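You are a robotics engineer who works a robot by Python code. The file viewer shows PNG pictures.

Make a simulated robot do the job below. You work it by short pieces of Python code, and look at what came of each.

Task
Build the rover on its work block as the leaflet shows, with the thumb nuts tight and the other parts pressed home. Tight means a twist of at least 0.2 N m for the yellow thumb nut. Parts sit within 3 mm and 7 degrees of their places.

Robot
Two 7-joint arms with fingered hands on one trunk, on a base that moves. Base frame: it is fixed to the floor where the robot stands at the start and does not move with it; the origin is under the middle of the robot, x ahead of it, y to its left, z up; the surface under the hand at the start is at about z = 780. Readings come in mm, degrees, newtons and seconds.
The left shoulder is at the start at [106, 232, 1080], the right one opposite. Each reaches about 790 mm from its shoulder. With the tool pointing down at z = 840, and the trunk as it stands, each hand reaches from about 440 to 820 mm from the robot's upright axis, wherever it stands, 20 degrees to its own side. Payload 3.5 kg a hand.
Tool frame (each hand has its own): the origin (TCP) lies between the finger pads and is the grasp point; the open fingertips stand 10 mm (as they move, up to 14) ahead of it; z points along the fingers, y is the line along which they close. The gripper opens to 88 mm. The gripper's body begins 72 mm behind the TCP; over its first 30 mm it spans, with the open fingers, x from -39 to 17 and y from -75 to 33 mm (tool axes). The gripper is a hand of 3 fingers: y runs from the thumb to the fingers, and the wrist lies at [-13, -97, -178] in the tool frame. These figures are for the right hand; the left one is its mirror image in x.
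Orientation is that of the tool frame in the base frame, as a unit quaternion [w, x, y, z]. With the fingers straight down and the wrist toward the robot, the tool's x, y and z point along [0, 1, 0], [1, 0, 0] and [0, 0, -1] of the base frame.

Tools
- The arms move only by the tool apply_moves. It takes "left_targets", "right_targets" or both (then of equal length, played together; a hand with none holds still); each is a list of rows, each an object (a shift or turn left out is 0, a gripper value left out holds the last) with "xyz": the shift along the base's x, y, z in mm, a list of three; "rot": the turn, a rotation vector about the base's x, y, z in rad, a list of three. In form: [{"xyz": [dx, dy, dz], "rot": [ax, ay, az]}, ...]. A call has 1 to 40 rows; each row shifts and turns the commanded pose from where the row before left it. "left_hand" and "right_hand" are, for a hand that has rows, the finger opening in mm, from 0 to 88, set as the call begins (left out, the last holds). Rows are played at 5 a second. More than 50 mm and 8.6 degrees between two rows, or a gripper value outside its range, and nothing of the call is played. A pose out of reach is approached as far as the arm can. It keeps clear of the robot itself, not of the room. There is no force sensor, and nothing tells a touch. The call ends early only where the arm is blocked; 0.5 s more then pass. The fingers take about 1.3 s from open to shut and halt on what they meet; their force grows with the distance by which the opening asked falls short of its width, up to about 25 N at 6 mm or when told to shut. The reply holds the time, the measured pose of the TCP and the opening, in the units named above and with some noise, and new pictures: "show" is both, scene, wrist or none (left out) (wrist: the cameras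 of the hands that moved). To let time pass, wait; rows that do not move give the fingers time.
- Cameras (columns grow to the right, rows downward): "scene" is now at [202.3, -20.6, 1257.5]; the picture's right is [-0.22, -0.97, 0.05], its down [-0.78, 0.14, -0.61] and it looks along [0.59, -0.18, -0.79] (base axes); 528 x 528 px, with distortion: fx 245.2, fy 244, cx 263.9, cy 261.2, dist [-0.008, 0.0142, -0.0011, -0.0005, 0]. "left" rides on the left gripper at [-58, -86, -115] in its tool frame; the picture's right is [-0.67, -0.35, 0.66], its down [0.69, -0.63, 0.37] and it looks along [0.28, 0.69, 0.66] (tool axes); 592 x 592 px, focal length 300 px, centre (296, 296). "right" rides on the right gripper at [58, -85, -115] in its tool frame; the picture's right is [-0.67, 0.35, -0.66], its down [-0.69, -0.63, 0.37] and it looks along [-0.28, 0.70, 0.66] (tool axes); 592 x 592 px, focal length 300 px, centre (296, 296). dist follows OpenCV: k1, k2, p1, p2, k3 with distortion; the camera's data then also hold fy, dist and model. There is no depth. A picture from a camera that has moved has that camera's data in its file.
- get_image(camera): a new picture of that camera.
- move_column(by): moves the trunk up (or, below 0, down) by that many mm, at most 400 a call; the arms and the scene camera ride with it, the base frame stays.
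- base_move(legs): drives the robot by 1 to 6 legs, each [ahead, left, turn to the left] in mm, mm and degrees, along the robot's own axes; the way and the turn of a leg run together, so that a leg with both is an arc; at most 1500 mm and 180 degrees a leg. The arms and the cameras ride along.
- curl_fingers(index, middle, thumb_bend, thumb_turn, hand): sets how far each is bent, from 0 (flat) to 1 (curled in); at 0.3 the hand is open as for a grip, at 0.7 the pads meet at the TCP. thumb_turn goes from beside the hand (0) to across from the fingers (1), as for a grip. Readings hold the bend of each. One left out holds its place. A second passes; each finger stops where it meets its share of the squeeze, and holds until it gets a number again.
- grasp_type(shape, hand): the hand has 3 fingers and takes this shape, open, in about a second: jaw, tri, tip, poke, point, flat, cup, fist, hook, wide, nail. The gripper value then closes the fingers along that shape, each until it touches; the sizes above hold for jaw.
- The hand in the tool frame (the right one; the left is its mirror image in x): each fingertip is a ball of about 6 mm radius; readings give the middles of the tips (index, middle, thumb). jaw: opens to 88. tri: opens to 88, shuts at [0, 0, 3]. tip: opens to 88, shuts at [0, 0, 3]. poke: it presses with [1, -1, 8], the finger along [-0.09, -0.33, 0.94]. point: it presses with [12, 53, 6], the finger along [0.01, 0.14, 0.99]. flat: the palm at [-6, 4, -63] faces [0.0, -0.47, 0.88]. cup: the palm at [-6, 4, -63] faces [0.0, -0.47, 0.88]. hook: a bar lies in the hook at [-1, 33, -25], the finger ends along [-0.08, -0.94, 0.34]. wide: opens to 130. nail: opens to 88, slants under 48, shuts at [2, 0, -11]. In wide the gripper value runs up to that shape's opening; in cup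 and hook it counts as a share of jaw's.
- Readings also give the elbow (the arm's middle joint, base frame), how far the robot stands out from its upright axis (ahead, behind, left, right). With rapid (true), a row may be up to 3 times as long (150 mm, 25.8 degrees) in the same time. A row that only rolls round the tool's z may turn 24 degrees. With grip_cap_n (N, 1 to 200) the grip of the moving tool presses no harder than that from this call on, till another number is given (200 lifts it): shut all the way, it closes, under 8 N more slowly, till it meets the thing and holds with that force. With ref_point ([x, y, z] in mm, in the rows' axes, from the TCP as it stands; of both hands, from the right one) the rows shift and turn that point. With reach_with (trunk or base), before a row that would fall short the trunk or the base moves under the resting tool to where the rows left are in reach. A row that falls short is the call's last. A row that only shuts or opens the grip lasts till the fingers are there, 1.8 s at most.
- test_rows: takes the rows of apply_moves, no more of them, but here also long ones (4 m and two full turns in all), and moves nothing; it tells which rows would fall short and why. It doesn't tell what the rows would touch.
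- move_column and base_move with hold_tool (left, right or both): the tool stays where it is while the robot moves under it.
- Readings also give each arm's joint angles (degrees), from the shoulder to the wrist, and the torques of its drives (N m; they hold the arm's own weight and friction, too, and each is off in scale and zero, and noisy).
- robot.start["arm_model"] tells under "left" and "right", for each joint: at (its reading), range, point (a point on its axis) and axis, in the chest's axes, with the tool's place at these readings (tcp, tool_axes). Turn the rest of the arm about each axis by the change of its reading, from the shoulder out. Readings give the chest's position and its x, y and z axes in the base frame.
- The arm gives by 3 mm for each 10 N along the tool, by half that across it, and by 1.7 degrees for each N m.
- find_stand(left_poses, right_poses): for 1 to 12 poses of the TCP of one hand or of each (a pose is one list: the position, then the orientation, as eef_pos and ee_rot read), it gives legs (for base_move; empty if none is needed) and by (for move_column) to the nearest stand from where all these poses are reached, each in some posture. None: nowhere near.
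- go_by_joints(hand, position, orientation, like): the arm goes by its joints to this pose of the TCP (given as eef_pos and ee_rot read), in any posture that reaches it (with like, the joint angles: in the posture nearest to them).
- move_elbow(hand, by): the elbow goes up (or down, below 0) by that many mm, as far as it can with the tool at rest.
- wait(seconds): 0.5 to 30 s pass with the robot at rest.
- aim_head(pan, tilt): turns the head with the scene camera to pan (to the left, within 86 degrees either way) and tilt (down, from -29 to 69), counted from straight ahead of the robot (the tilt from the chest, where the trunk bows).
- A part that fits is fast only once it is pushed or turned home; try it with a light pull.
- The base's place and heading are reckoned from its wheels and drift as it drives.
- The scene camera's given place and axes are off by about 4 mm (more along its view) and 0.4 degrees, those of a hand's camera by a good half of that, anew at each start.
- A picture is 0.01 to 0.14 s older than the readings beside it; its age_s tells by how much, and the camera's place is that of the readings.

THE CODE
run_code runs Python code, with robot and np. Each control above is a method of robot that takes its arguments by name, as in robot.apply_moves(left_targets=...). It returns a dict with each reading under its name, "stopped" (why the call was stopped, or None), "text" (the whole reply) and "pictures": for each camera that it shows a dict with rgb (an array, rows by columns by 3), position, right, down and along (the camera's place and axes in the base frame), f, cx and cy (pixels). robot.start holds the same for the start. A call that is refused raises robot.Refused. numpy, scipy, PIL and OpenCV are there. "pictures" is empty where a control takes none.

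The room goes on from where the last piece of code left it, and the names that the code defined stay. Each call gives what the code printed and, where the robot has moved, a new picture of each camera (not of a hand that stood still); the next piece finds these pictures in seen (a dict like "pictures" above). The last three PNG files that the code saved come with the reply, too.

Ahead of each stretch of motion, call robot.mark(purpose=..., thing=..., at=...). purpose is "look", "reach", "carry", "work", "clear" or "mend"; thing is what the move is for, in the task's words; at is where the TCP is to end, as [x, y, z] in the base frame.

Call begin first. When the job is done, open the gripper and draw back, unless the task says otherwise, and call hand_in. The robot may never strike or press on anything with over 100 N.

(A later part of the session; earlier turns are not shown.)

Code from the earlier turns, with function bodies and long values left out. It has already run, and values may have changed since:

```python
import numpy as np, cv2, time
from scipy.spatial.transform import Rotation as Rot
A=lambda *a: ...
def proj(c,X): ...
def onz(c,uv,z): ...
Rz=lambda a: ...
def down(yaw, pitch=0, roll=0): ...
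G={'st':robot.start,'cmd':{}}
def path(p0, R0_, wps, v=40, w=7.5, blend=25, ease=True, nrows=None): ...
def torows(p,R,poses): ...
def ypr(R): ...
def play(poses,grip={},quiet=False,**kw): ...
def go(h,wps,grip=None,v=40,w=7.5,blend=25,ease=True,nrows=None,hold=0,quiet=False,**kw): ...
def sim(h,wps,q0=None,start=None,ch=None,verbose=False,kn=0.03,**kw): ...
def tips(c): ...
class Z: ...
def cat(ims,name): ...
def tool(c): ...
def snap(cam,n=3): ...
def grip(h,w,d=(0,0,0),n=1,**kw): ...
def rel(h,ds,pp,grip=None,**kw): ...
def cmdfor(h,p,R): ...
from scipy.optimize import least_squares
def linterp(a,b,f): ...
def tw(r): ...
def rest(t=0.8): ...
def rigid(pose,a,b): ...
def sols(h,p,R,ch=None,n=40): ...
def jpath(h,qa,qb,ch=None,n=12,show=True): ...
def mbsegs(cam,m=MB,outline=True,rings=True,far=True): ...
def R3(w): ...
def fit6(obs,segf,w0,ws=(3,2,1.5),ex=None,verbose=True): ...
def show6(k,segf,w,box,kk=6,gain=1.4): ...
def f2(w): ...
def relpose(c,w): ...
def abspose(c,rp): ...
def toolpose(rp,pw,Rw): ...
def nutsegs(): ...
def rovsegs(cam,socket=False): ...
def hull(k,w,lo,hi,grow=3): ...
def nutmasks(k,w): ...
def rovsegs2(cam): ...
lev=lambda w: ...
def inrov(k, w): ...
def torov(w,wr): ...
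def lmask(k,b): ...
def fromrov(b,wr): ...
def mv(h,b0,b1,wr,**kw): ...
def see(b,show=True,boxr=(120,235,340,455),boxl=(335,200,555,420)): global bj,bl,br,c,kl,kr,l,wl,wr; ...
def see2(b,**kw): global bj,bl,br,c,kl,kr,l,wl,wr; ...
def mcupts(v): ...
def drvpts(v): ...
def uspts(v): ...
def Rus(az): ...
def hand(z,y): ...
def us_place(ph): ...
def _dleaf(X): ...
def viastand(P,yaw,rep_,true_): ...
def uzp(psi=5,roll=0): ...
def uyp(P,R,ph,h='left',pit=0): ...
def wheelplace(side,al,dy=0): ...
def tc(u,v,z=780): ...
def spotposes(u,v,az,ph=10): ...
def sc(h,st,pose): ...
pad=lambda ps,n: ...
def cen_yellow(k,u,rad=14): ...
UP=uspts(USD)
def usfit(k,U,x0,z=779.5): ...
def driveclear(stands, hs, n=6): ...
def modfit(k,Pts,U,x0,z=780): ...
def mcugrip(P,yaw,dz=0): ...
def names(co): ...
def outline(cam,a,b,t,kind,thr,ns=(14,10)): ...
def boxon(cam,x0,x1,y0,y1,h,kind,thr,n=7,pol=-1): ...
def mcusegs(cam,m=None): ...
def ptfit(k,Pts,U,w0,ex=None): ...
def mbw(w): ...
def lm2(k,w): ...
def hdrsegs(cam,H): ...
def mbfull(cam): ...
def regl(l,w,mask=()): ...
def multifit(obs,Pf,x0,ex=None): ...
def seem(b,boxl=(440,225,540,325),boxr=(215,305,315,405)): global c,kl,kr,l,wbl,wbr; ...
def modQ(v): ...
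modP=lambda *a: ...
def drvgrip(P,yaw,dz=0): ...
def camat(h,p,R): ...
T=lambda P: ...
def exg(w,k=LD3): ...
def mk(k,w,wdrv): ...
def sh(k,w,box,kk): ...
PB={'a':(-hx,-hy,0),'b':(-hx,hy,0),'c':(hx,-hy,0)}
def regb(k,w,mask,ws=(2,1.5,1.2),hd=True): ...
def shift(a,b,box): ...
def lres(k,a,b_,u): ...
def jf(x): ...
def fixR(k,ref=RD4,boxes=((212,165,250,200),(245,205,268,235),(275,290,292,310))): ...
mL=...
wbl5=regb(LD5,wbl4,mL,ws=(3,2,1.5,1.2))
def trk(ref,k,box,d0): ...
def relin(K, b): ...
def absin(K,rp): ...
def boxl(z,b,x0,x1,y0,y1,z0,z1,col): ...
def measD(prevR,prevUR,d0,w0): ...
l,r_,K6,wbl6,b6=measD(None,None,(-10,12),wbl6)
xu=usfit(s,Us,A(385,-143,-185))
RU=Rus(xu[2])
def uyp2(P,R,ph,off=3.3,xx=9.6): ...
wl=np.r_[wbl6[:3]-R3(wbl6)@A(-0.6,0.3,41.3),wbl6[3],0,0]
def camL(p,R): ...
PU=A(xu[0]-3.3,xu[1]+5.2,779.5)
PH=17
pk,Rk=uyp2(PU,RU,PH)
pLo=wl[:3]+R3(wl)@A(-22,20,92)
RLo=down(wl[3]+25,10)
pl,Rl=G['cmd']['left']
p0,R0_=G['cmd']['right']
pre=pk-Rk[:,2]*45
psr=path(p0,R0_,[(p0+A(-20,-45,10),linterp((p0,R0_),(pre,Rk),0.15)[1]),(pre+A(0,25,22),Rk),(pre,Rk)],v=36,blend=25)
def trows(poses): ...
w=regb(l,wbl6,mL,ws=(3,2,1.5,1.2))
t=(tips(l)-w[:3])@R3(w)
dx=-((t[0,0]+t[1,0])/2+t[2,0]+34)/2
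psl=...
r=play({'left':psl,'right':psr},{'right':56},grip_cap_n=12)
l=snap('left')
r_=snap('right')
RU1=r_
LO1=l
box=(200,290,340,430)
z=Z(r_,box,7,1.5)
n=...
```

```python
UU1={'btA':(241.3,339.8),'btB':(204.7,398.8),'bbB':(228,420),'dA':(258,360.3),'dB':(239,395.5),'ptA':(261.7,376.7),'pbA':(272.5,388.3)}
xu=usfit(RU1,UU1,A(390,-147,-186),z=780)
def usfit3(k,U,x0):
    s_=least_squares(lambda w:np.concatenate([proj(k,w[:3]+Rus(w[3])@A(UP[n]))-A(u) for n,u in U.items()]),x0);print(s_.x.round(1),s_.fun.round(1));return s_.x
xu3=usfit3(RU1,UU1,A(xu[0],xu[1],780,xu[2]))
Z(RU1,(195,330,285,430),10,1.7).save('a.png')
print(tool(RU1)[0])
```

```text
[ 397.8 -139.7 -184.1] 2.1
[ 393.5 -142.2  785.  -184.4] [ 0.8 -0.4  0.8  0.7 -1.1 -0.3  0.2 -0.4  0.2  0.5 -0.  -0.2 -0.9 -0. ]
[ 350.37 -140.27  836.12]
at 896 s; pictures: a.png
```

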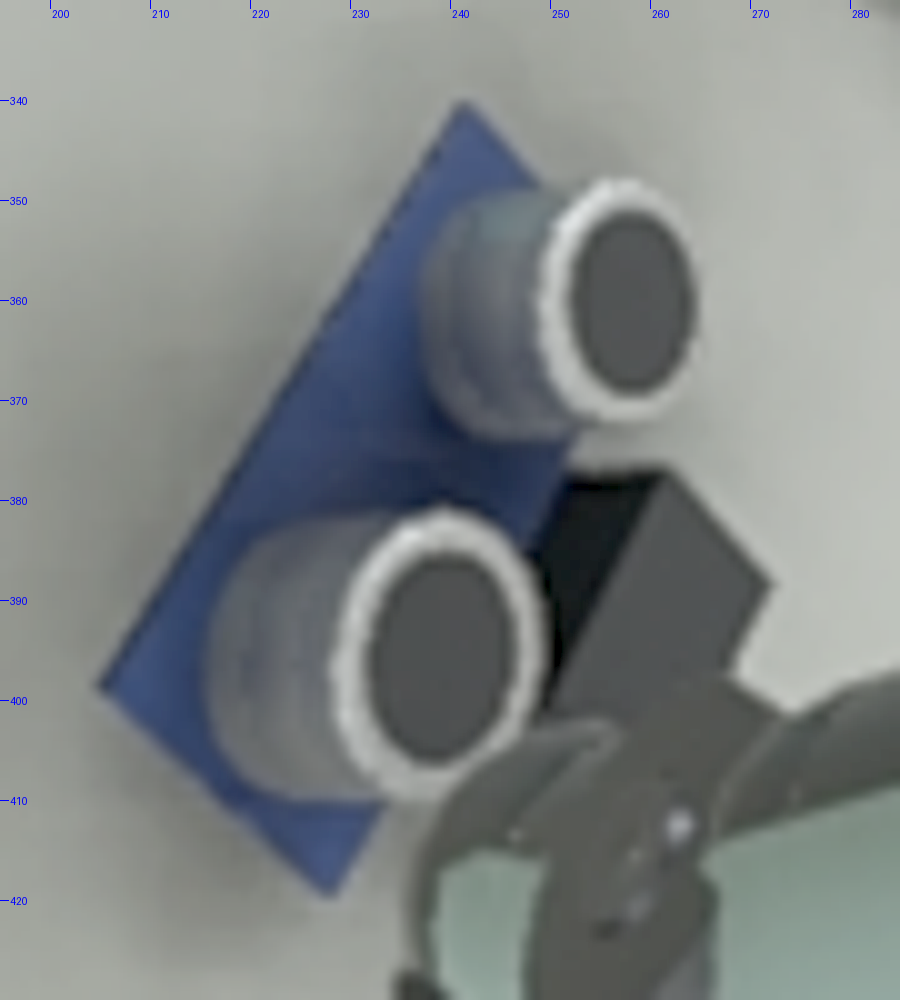

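```python
s=snap('scene');tr_=tips(RU1)
z=Z(LO1,(420,15,480,115),9,1.7,ticks=5)
for t in tr_: z.ball(t,6)
z2=Z(s,(398,255,458,300),14,1.6,ticks=5)
for t in tr_: z2.ball(t,6)
for zz,k in ((z,LO1),(z2,s)):
    for n in('dA','dB','btA','btB','pbA'):
        zz.dot(xu3[:3]+Rus(xu3[3])@A(UP[n]),(255,0,0,255));zz.dot(A(xu[0],xu[1],780)+Rus(xu[2])@A(UP[n]),(0,255,255,255))
cat([z.im,z2.im],'a.png')
```

```text
at 896 s; pictures: a.png
```

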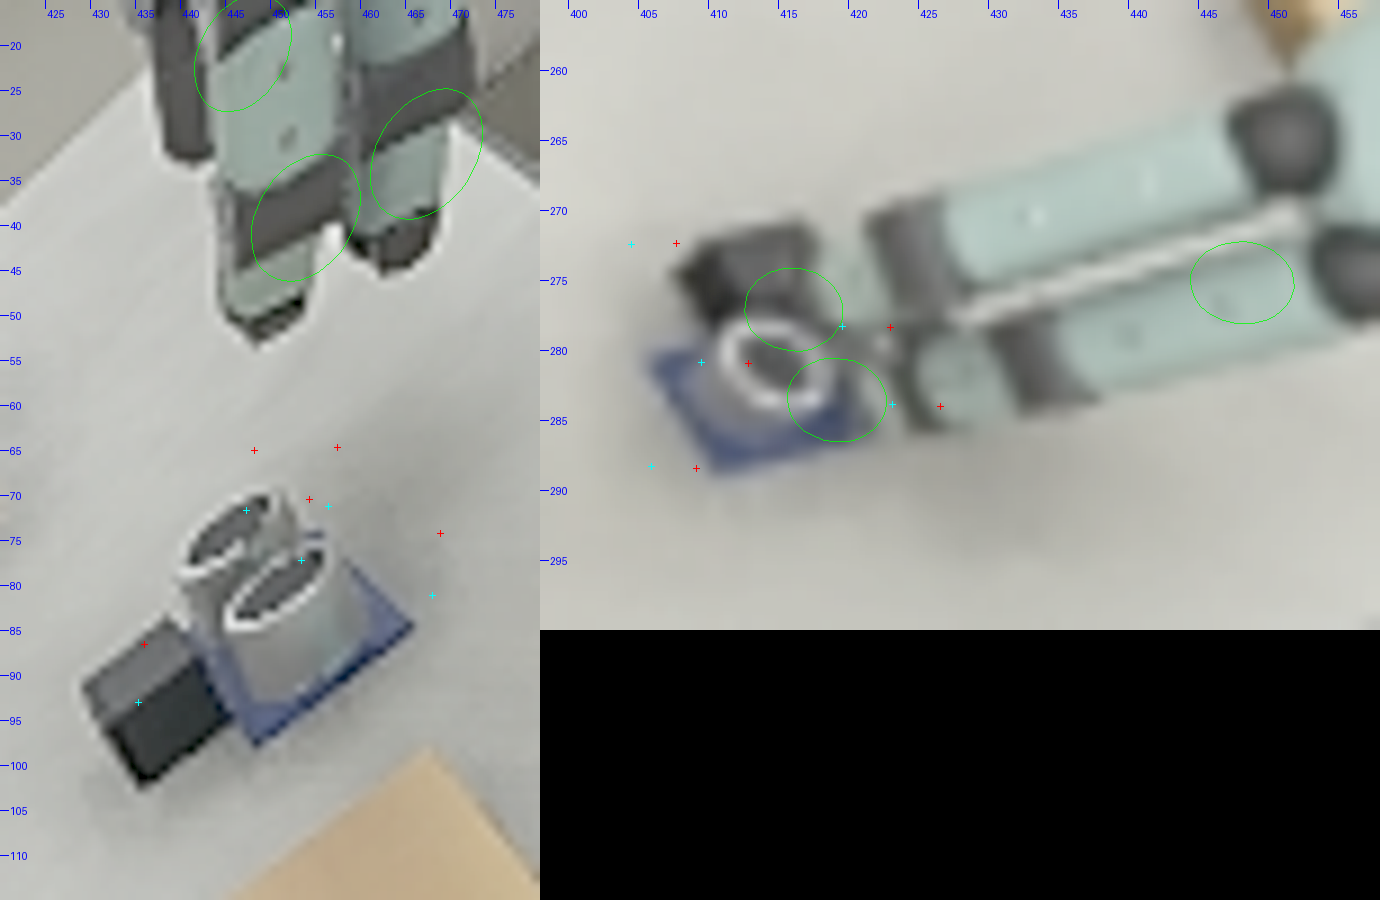

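```python
xu=usfit(RU1,UU1,xu,z=782.5);PU=A(xu[0],xu[1],782.5);RU=Rus(xu[2])
pk,Rk=uyp2(PU,RU,PH,xx=10.2);print(pk)
pc,Rc=cmdfor('right',pk,Rk)
r=go('right',[(pc-Rk[:,2]*20,Rc),(pc-Rk[:,2]*2.5,Rc)],v=12,blend=8,grip_cap_n=12)
l=snap('left');r_=snap('right');RU2=r_;s=snap('scene')
box=(230,280,350,400);z=Z(r_,box,8,1.6)
for n,p in UP.items(): z.dot(PU+RU@A(p))
z.save('a.png')
cat([Z(l,(415,45,480,115),11,1.7,ticks=5).im,Z(s,(395,255,455,300),13,1.6,ticks=5).im],'b.png')
```

```text
[ 395.6 -141.  -184.2] 1.5
[ 368.08 -138.92  794.6 ]
t=897.0 right p=[ 366.8 -140.5  797. ] ypr=[ 86.    0.2 -17.3] err=[-0.1  0.4  2.1] rerr=[ 0.2 -0.2  0.3] w=54.9 q=[32, 77, -21, 97, 139, -83, -74] stop=None
at 897 s; pictures: scene, right, a.png, b.png
```

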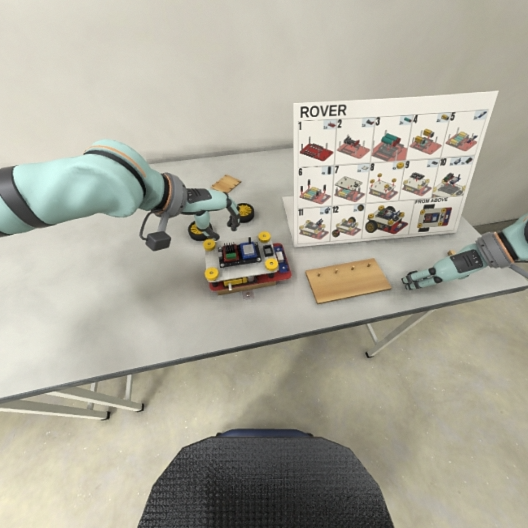

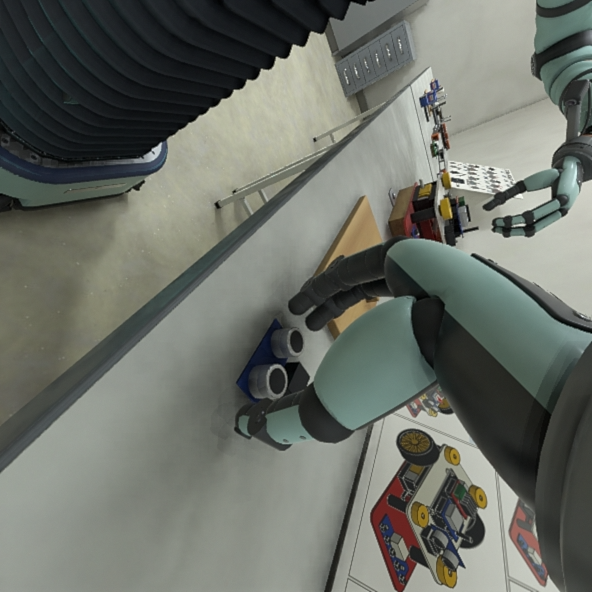

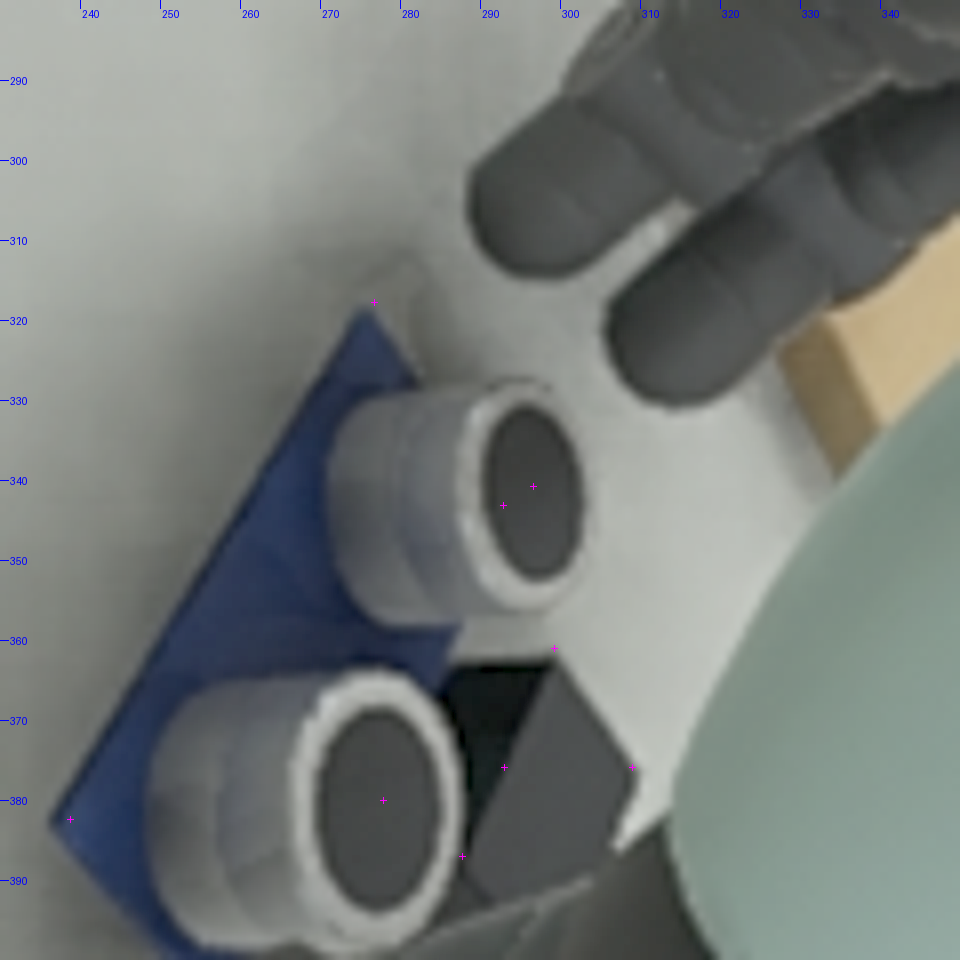

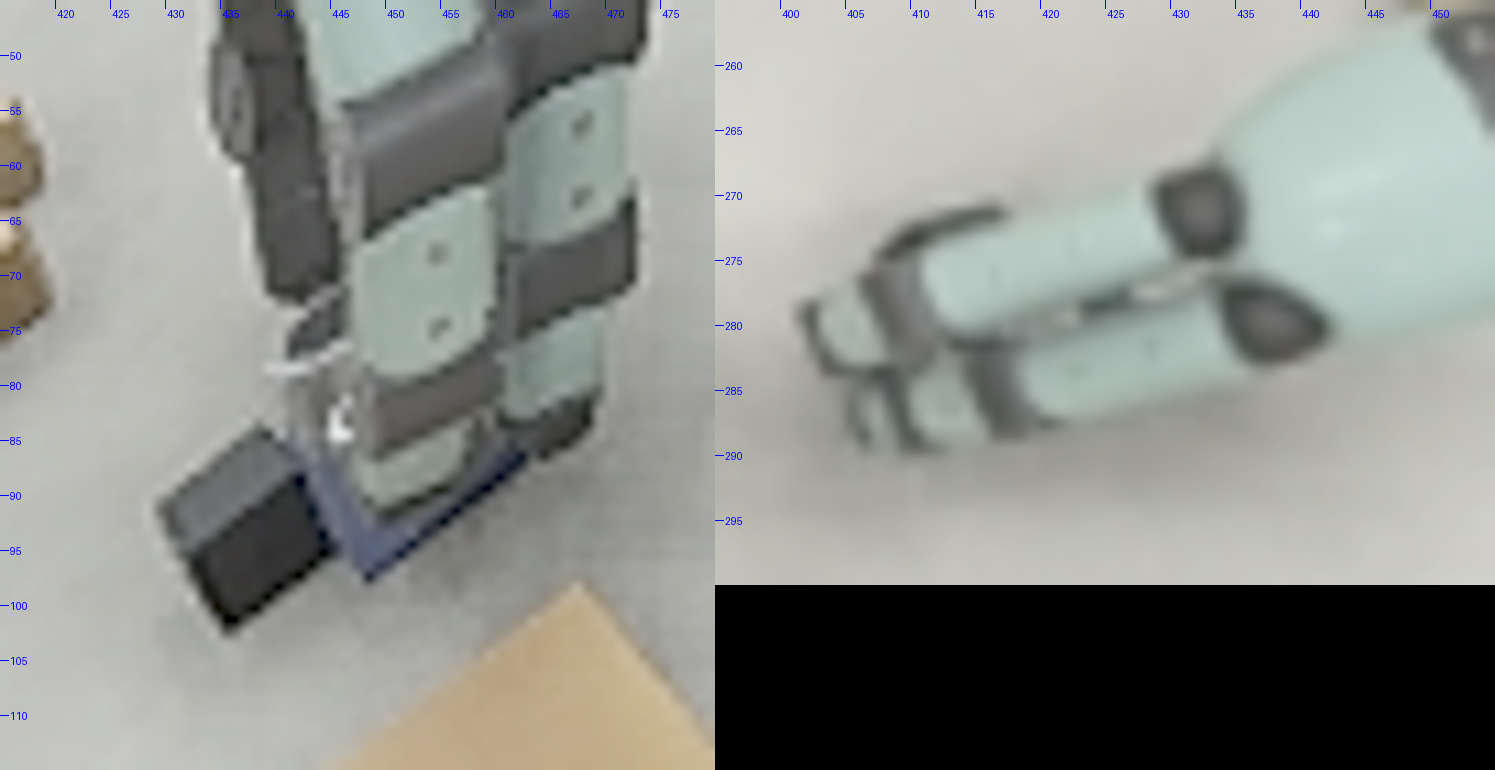

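```python
UU2={'btA':(275.8,317.8),'btB':(236,382.7),'dA':(296.6,341.5),'dB':(277.3,381),'ptA':(299.4,362),'pbA':(310,376.4),'ptB':(288.2,388)}
def uspts(v):
    a,zb,zt,ty,tx,px,py,pz=v;zc=(zb+zt)/2
    return {'btA':(1.6,a,zt),'btB':(1.6,-a,zt),'bbA':(1.6,a,zb),'bbB':(1.6,-a,zb),'dA':(tx,ty,zc),'dB':(tx,-ty,zc),'ptA':(px,py,pz),'ptB':(px,-py,pz),'pbA':(px,py,0),'pbB':(px,-py,0),'qA':(0,py,0),'qB':(0,-py,0)}
def ff(x):
    P=uspts(x[:8]);o=[]
    for k,U_,w in ((RU1,UU1,x[8:12]+np.r_[x[12:15],0]),(RU2,UU2,x[8:12])):
        o+=[proj(k,w[:3]+Rus(w[3])@A(P[n]))-A(u) for n,u in U_.items()]
    return np.r_[np.concatenate(o),x[12:15]*0.5,(x[0]-22.5)*0.5,(x[10]-782.3)*0.5]
s_=least_squares(ff,np.r_[22,13,33.5,12.7,13.2,10.9,8.5,12.5,PU,xu[2],0,0,0]);print(s_.x.round(2),s_.fun.round(1))
USV=s_.x[:8];UP2=uspts(USV);PU=s_.x[8:11];RU=Rus(s_.x[11])
print(((tips(RU2)-PU)@RU).round(1))
```

```text
[  21.99   12.61   34.25   12.68   13.8    12.22    8.47   12.72  395.22 -141.9   782.13 -184.36    0.17    0.65    0.17] [ 0.  -0.6  0.3 -0.  -0.7 -0.1  0.   0.3  0.4  0.5  0.4 -0.1 -0.5  0.  -0.4 -0.5  0.6 -0.1 -0.3  0.3  0.   0.2  0.4 -0.4 -0.3  0.5 -0.  -0.   0.1
  0.3  0.1 -0.3 -0.1]
[[ 10.1  32.4  32.3]
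 [ 14.8  33.6  19.3]
 [ 12.2 -34.6  28.1]]
at 897 s; pictures: none, as the robot has not moved
```

```python
r=grip('right',33,d=RU@A(-2.5,0.8,-0.7),grip_cap_n=14)
l=snap('left');r_=snap('right');RU3=r_
print(((tips(RU3)-PU)@RU).round(1))
box=(230,280,350,400);z=Z(r_,box,8,1.6)
for n,p in UP2.items(): z.dot(PU+RU@A(p))
z.save('a.png')
Z(l,(415,45,480,115),11,1.7,ticks=5).save('b.png')
```

```text
t=897.7 right p=[ 367.8 -140.7  793. ] ypr=[ 85.9   0.  -17.5] err=[ 0.2 -0.5  0.6] rerr=[ 0.1 -0.3  0.2] w=41.6 q=[32, 76, -22, 97, 138, -83, -74] stop=None
tips [[5.6, 26.0, 4.5], [-9.0, 29.5, 3.0], [-0.1, -24.6, 2.2]]
[[  5.   25.2  31.5]
 [ 10.8  28.7  18. ]
 [  8.9 -25.4  26.5]]
at 898 s; pictures: scene, right, a.png, b.png
```

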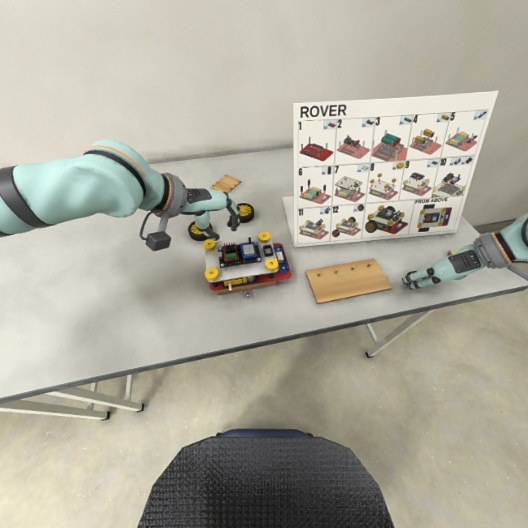

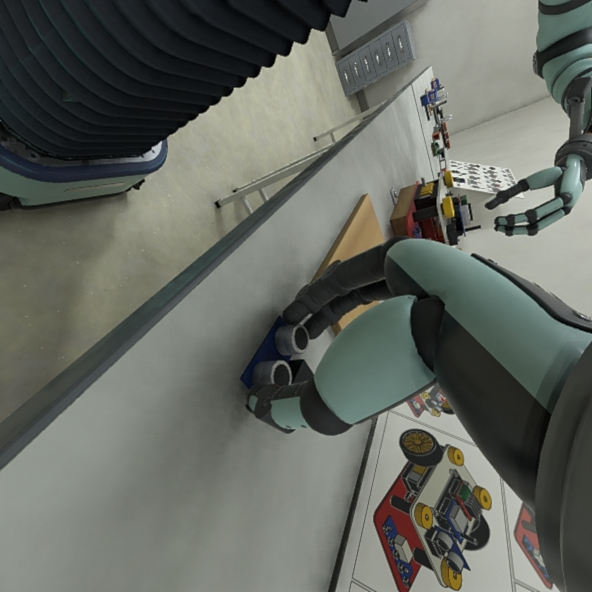

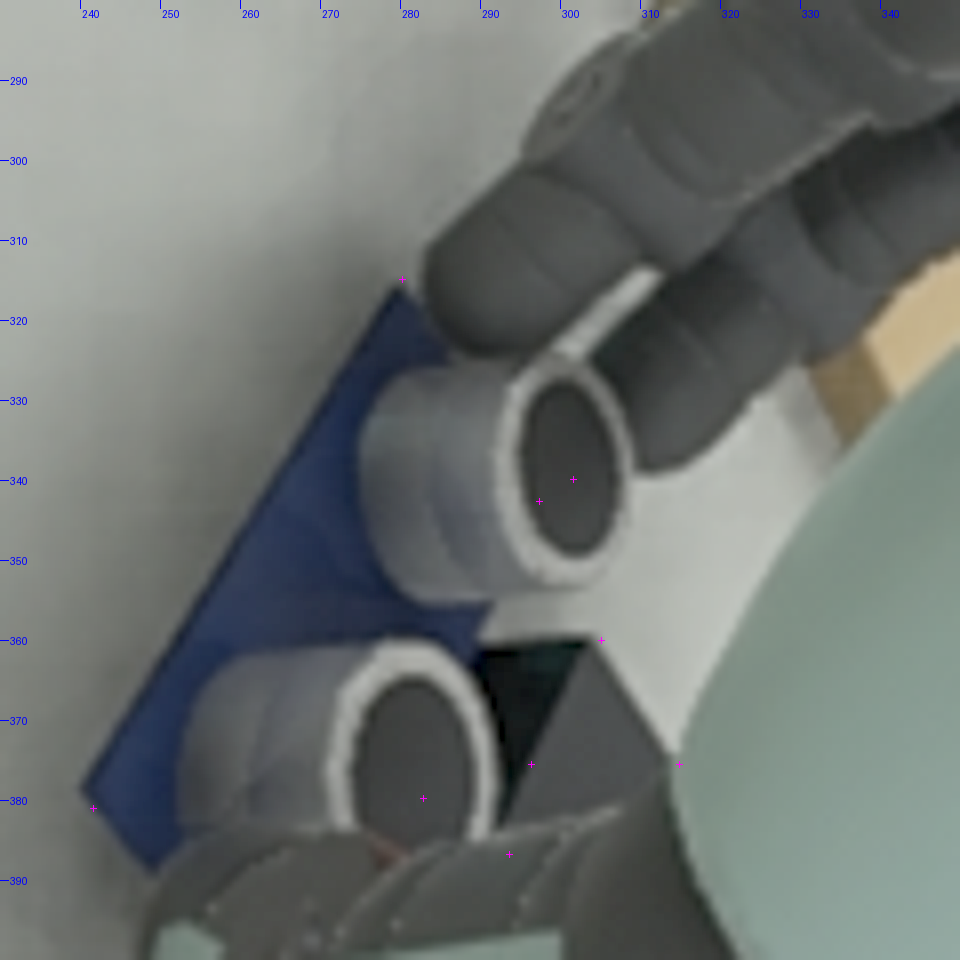

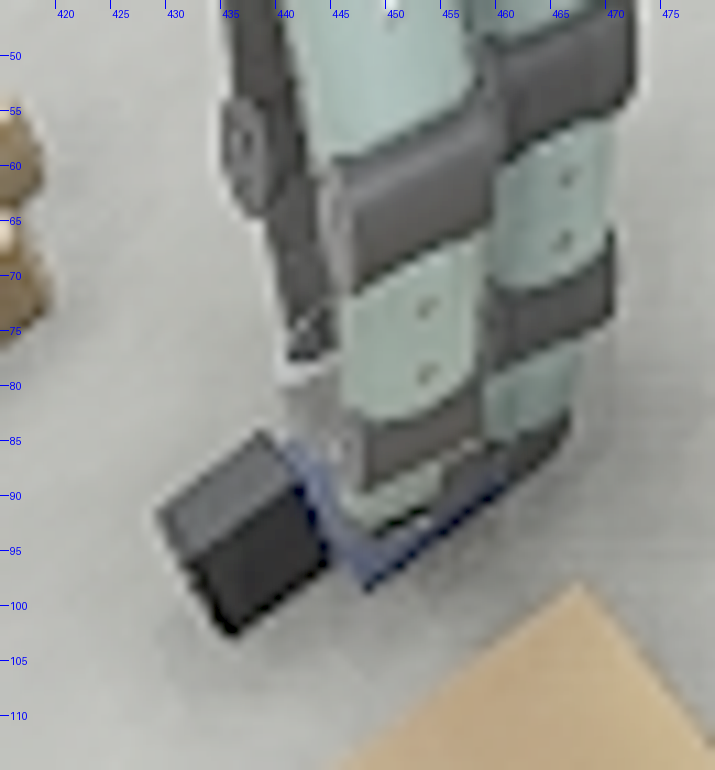

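```python
r_=snap('right');RU3=r_;print(r_['st']['right_fingertips'],r_['st']['right_gripper_width'],r_['st']['t'])
UU3={'btA':(279.7,315.3),'btB':(239.7,378.7),'dA':(301.3,338.5),'dB':(281.9,377.3),'ptA':(304,359.5),'pbA':(314.3,375)}
w0=np.r_[PU,Rot.from_matrix(RU).as_euler('ZYX',degrees=True)]
def fitU(obs,P0,R0,ex=None,Pm=None):
    Pm=Pm or UP2
    def f(x):
        R=R0@Rot.from_rotvec(np.radians(x[3:6])).as_matrix();P=P0+x[:3]
        return np.r_[np.concatenate([proj(k,P+R@A(Pm[n]))-A(u) for k,U_ in obs for n,u in U_.items()]),ex(x,P,R) if ex else []]
    s_=least_squares(f,np.zeros(6),loss='soft_l1',f_scale=0.7);x=s_.x;print('fitU',x.round(2),'res',s_.fun.round(1))
    return P0+x[:3],R0@Rot.from_rotvec(np.radians(x[3:6])).as_matrix()
P3,R3_=fitU([(RU3,UU3)],PU,RU,ex=lambda x,P,R:np.r_[x[4:6]*0.3,x[2]*0.5])
print(((tips(RU3)-P3)@R3_).round(1))
pt,Rt=tool(RU3);rpU=(Rt.T@(P3-pt),Rt.T@R3_)
```

```text
[[5.6, 26.0, 4.5], [-9.0, 29.5, 3.0], [-0.1, -24.6, 2.2]] 41.6 897.7
fitU [-0.4  -0.21 -0.03 -1.5  -1.22  0.38] res [-0.1 -0.7  0.5 -0.2 -0.6  0.4 -0.3  0.3  0.3 -0.2  0.1  0.3 -0.4  0.1 -0. ]
[[  5.9  24.6  31.6]
 [ 11.4  28.4  18.2]
 [  9.3 -25.9  25.3]]
at 898 s; pictures: none, as the robot has not moved
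```

```python
l=snap('left');LO2=l
w0=ptfit(LO2,PB,{'a':(436.5,389.5),'b':(366.5,404),'c':(412.5,279.3)},wbl6,ex=lambda w:w[4:6]*2)
mO=[[(335,290),(345,285),(404,275),(408,290),(418,320),(425,372),(420,378),(380,386),(355,392),(345,370)],[(378,386),(410,384),(412,405),(385,412)],[(360,248),(404,248),(404,277),(366,290)]]
wbo=regb(LO2,w0,mO,hd=False);KO=inrov(LO2,wbo)
z=sh(LO2,wbo,(340,240,460,425),5);z.save('a.png')
Z(LO2,(358,243,410,295),18,2.2,ticks=5).save('b.png')
```

```text
ptfit [527.5  221.14 852.27 -98.14   0.08   0.07] 0.37
fit [527.34 221.48 852.61 -98.22   0.18   0.14] n 72 / 112 med 0.2 sd [0.08 0.12 0.21 0.08 0.12 0.13]
at 898 s; pictures: a.png, b.png
```

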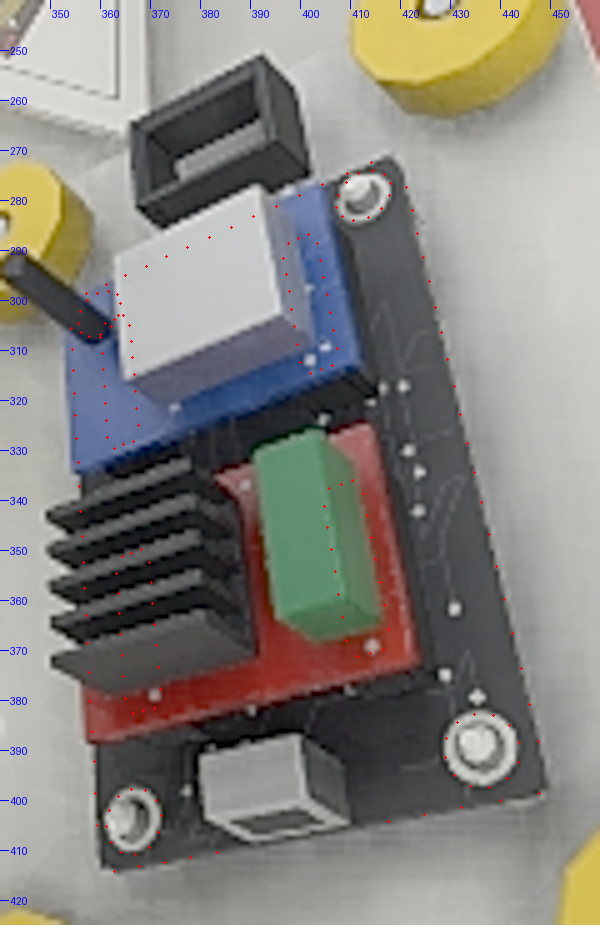

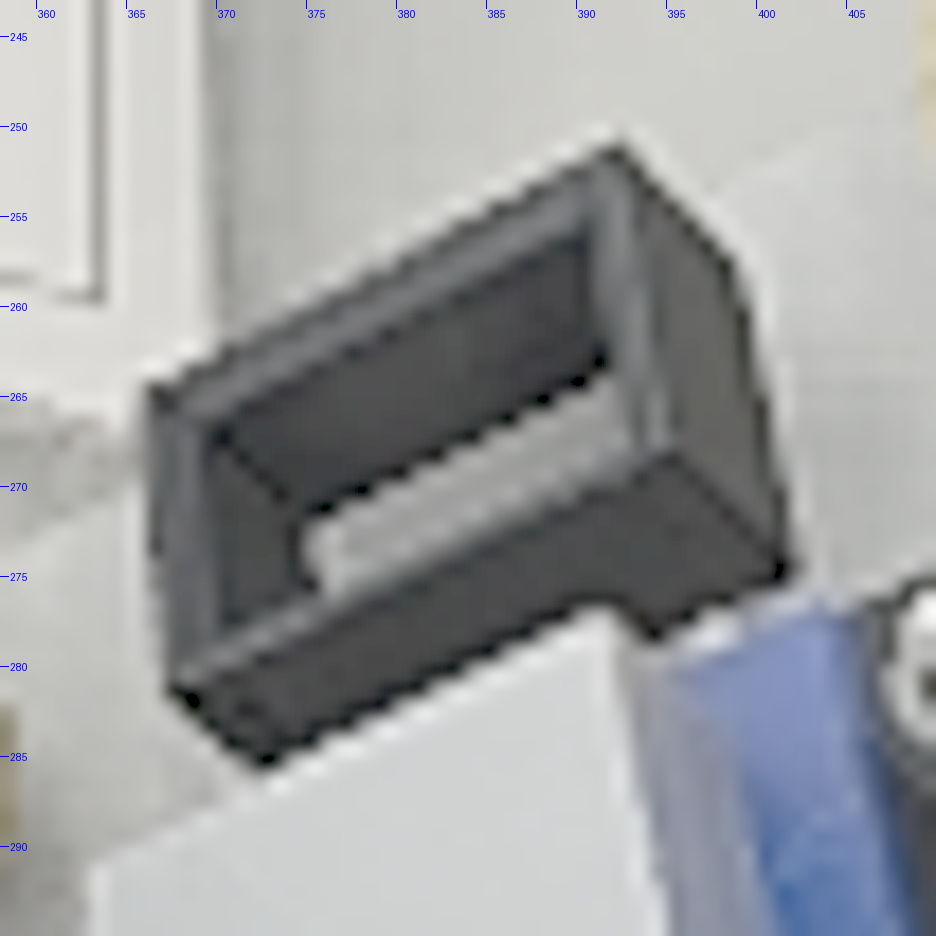

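```python
for n,u,zz in (('fn',(392.3,250.9),2),('ff',(366,264.4),2),('rf',(367.1,281),2),('rn',(395.4,268.2),2),('fn0',(399,257.7),-7.5),('rn0',(402.3,275.3),-7.5),('in ff0',(374.7,271.8),-7.5),('in f0',(391.8,263.5),-7.5)): print(n,onz(KO,u,zz).round(1))
wro=np.r_[523.2,222.6,810,-97.9,0,0]
pp,Rp=toolpose(rpU,*fromrov((51.8,0,43.3+9,0,0,0),wro));print(pp,ypr(Rp))
p0,R0_=G['cmd']['right'];Q=R3(wro)
wps=[(p0+A(0,0,25),R0_),(p0+A(10,40,85),linterp((p0,R0_),(pp,Rp),0.15)[1]),(pp+Q@A(50,-8,30),Rp),(pp+Q@A(8,0,14),Rp),(pp,Rp)]
q=sim('right',wps,verbose=True,v=36,blend=18)
psr=path(p0,R0_,wps,v=36,blend=18);print(trows({'right':psr}))
```

```text
fn [ 67.3 -11.1   2. ]
ff [67.7 11.3  2. ]
rf [51.1 11.7  2. ]
rn [ 50.2 -11.2   2. ]
fn0 [ 67.6 -11.   -7.5]
rn0 [ 50.2 -11.   -7.5]
in ff0 [65.8 10.  -7.5]
in f0 [65.6 -4.8 -7.5]
[513.16 159.99 889.04] [-8.33  1.74 73.77]
[ 368. -140.  808.] [ 86.   0. -17.] True [ 33.  77. -21.  97. 139. -85. -71.] [130. 596.  71.] [  34. -215.  994.]
[ 370. -132.  830.] [ 83.   2. -15.] True [ 35.  78. -21.  98. 142. -86. -66.] [140. 593.  94.] [  37. -217. 1002.]
[ 374. -116.  853.] [ 79.   6. -11.] True [ 38.  78. -21.  98. 146. -87. -57.] [151. 587. 118.] [  44. -218. 1008.]
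[ 378. -101.  874.] [74. 10. -6.] True [ 41.  78. -21.  99. 149. -88. -49.] [161. 582. 139.] [  51. -219. 1012.]
[386. -86. 880.] [69. 13. -1.] True [ 42.  76. -22.  98. 150. -87. -43.] [160. 574. 142.] [  59. -217. 1006.]
[394. -71. 883.] [64. 16.  4.] True [ 43.  74. -23.  97. 150. -85. -36.] [154. 566. 141.] [  68. -215.  998.]
[402. -57. 886.] [58. 18. 10.] True [ 44.  72. -23.  97. 150. -83. -30.] [149. 555. 140.] [  75. -212.  989.]
[411. -42. 889.] [52. 20. 16.] True [ 44.  70. -23.  97. 149. -81. -25.] [143. 545. 138.] [  81. -208.  980.]
[419. -27. 892.] [45. 21. 22.] True [ 44.  67. -22.  97. 148. -78. -19.] [137. 536. 136.] [  86. -205.  970.]
[428. -13. 895.] [39. 21. 28.] True [ 44.  65. -22.  98. 146. -74. -13.] [132. 527. 133.] [  90. -200.  960.]
[436.   2. 898.] [33. 21. 34.] True [ 43.  63. -21.  99. 143. -71.  -7.] [126. 520. 131.] [  94. -196.  950.]
[444.  17. 900.] [26. 20. 40.] True [ 43.  61. -21. 100. 140. -67.  -1.] [121. 512. 128.] [  97. -191.  940.]
[453.  31. 903.] [20. 19. 47.] True [ 42.  59. -21. 101. 136. -62.   6.] [115. 506. 126.] [  99. -186.  931.]
[461.  46. 906.] [14. 17. 52.] True [ 42.  57. -22. 103. 132. -57.  13.] [110. 501. 123.] [ 102. -181.  922.]
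[469.  61. 909.] [ 8. 14. 58.] True [ 41.  56. -23. 105. 127. -52.  20.] [105. 496. 121.] [ 104. -177.  916.]
[478.  76. 912.] [ 3. 11. 63.] True [ 42.  55. -24. 107. 121. -46.  28.] [101. 490. 119.] [ 107. -173.  911.]
[486.  90. 915.] [-2.  8. 68.] True [ 42.  54. -27. 109. 114. -39.  38.] [ 97. 484. 117.] [ 111. -172.  910.]
[495. 105. 918.] [-6.  4. 72.] True [ 44.  54. -31. 110. 105. -32.  50.] [ 93. 479. 116.] [ 117. -172.  913.]
[504. 128. 912.] [-8.  2. 74.] True [ 46.  53. -36. 111.  93. -28.  61.] [ 87. 473. 109.] [ 131. -165.  911.]
[511. 151. 901.] [-8.  2. 74.] True [ 47.  49. -38. 110.  85. -27.  66.] [ 83. 469.  97.] [ 144. -153.  900.]
[513. 160. 889.] [-8.  2. 74.] True [ 47.  47. -39. 109.  83. -26.  66.] [ 77. 468.  86.] [ 146. -145.  891.]
sim right rows 21 ok True clear leaf/wall/table [ 77. 468.  71.] jointmargin 14 q [ 47.  47. -39. 109.  83. -26.  66.] elbow [ 146. -145.  891.]
every row is in reach
right fingertips at the last pose, as now bent (base frame): [[539.0, 161.0, 895.0], [541.0, 156.0, 882.0], [489.0, 165.0, 889.0]]
at 898 s; pictures: scene
```

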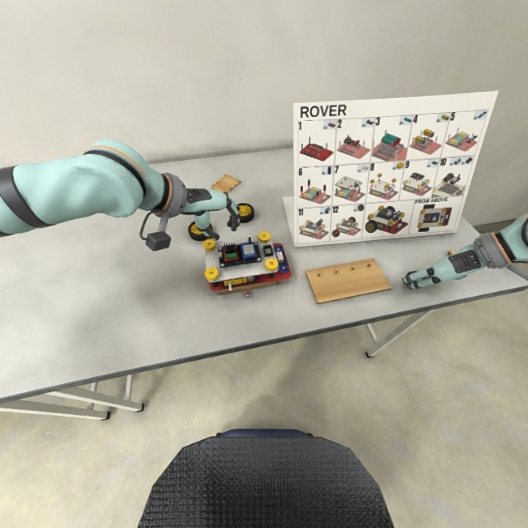

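```python
robot.mark(purpose='carry',thing='ultrasonic sensor',at=[float(v) for v in pp-A(0,0,18)])
r=play({'right':psr},grip_cap_n=14)
l=snap('left');r_=snap('right');LU4,RU4=l,r_
print(r['right_fingertips'])
Z(l,(320,180,440,300),8,1.8,ticks=5).save('a.png');Z(r_,(230,280,370,420),7,1.8).save('b.png')
```

```text
t=902.5 right p=[514.5 161.8 890.8] ypr=[-8.4  1.9 73.7] err=[1.3 1.8 1.8] rerr=[-0.  -0.2 -0. ] w=34.0 q=[75, 62, -78, 112, 122, 8, 28] stop=None
[[5.2, 19.6, 3.3], [-10.3, 26.8, 2.5], [0.1, -21.5, 1.7]]
at 902 s; pictures: scene, right, a.png, b.png
```

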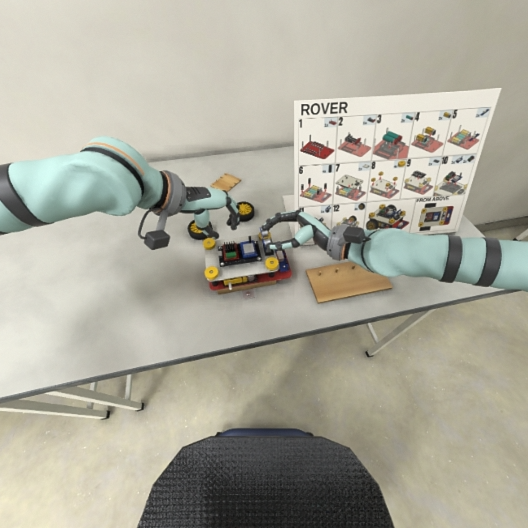

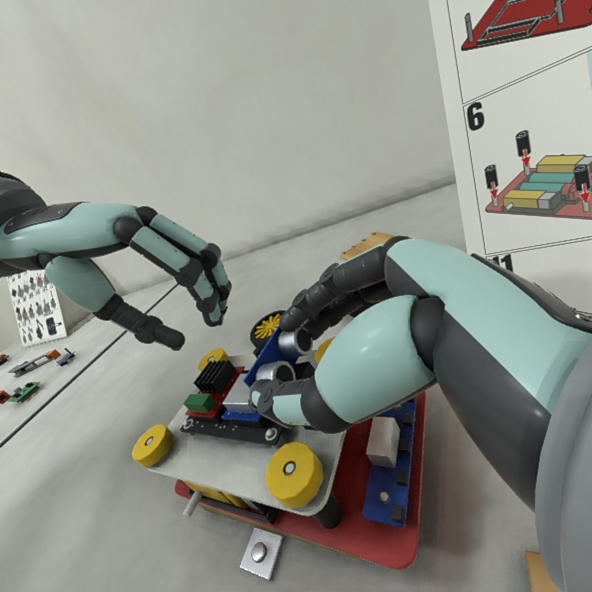

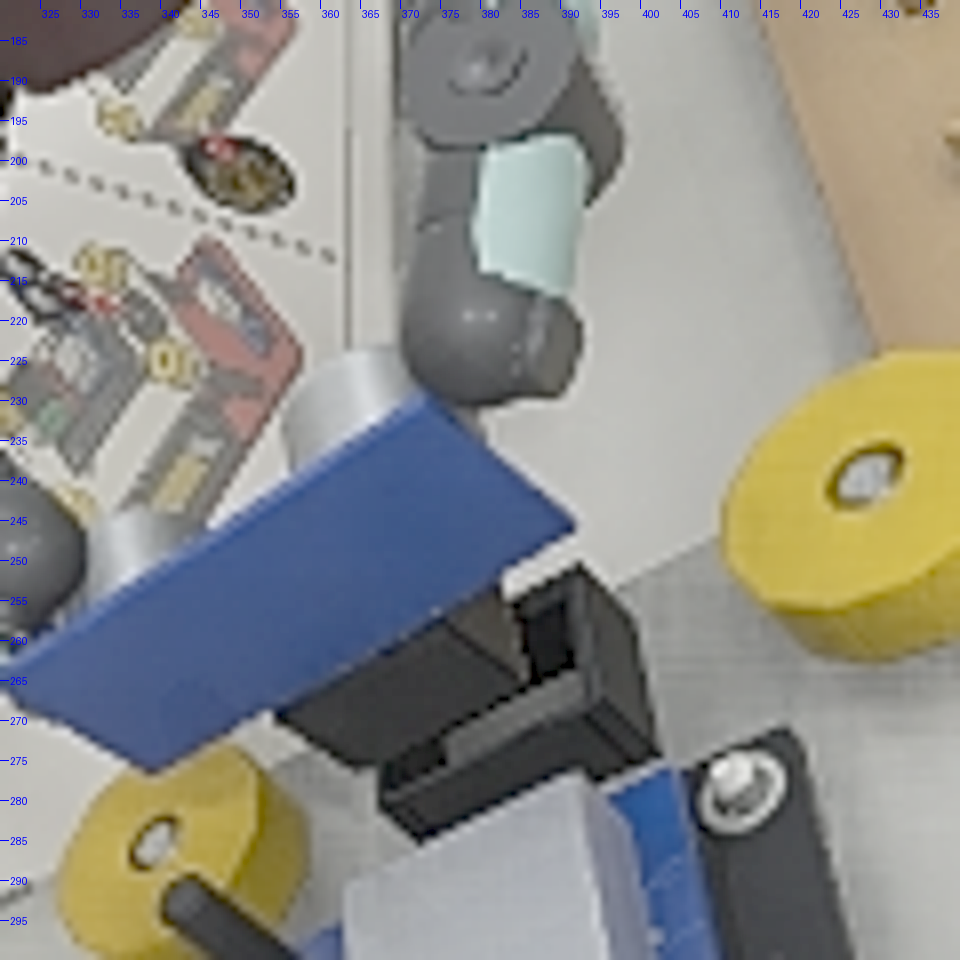

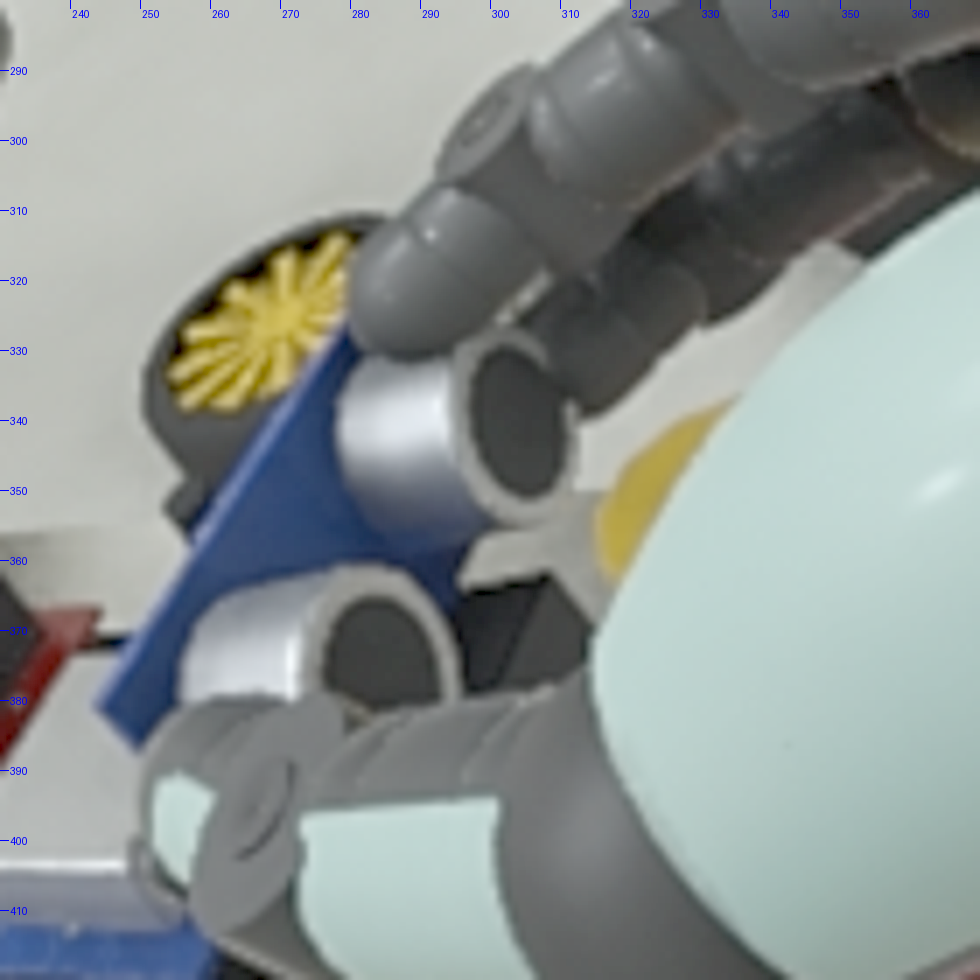

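```python
Z(LU4,(305,215,410,295),11,1.9,ticks=5).save('a.png');Z(RU4,(120,330,430,592),3.6,1.7).save('b.png')
print(shift(LO2,LU4,(400,262,450,410)))
Z(LU4,(240,100,440,300),5,1.6).save('c.png')
```

```text
(array([ 0.16, -0.82], dtype=float32), 0.981)
at 902 s; pictures: a.png, b.png, c.png
```

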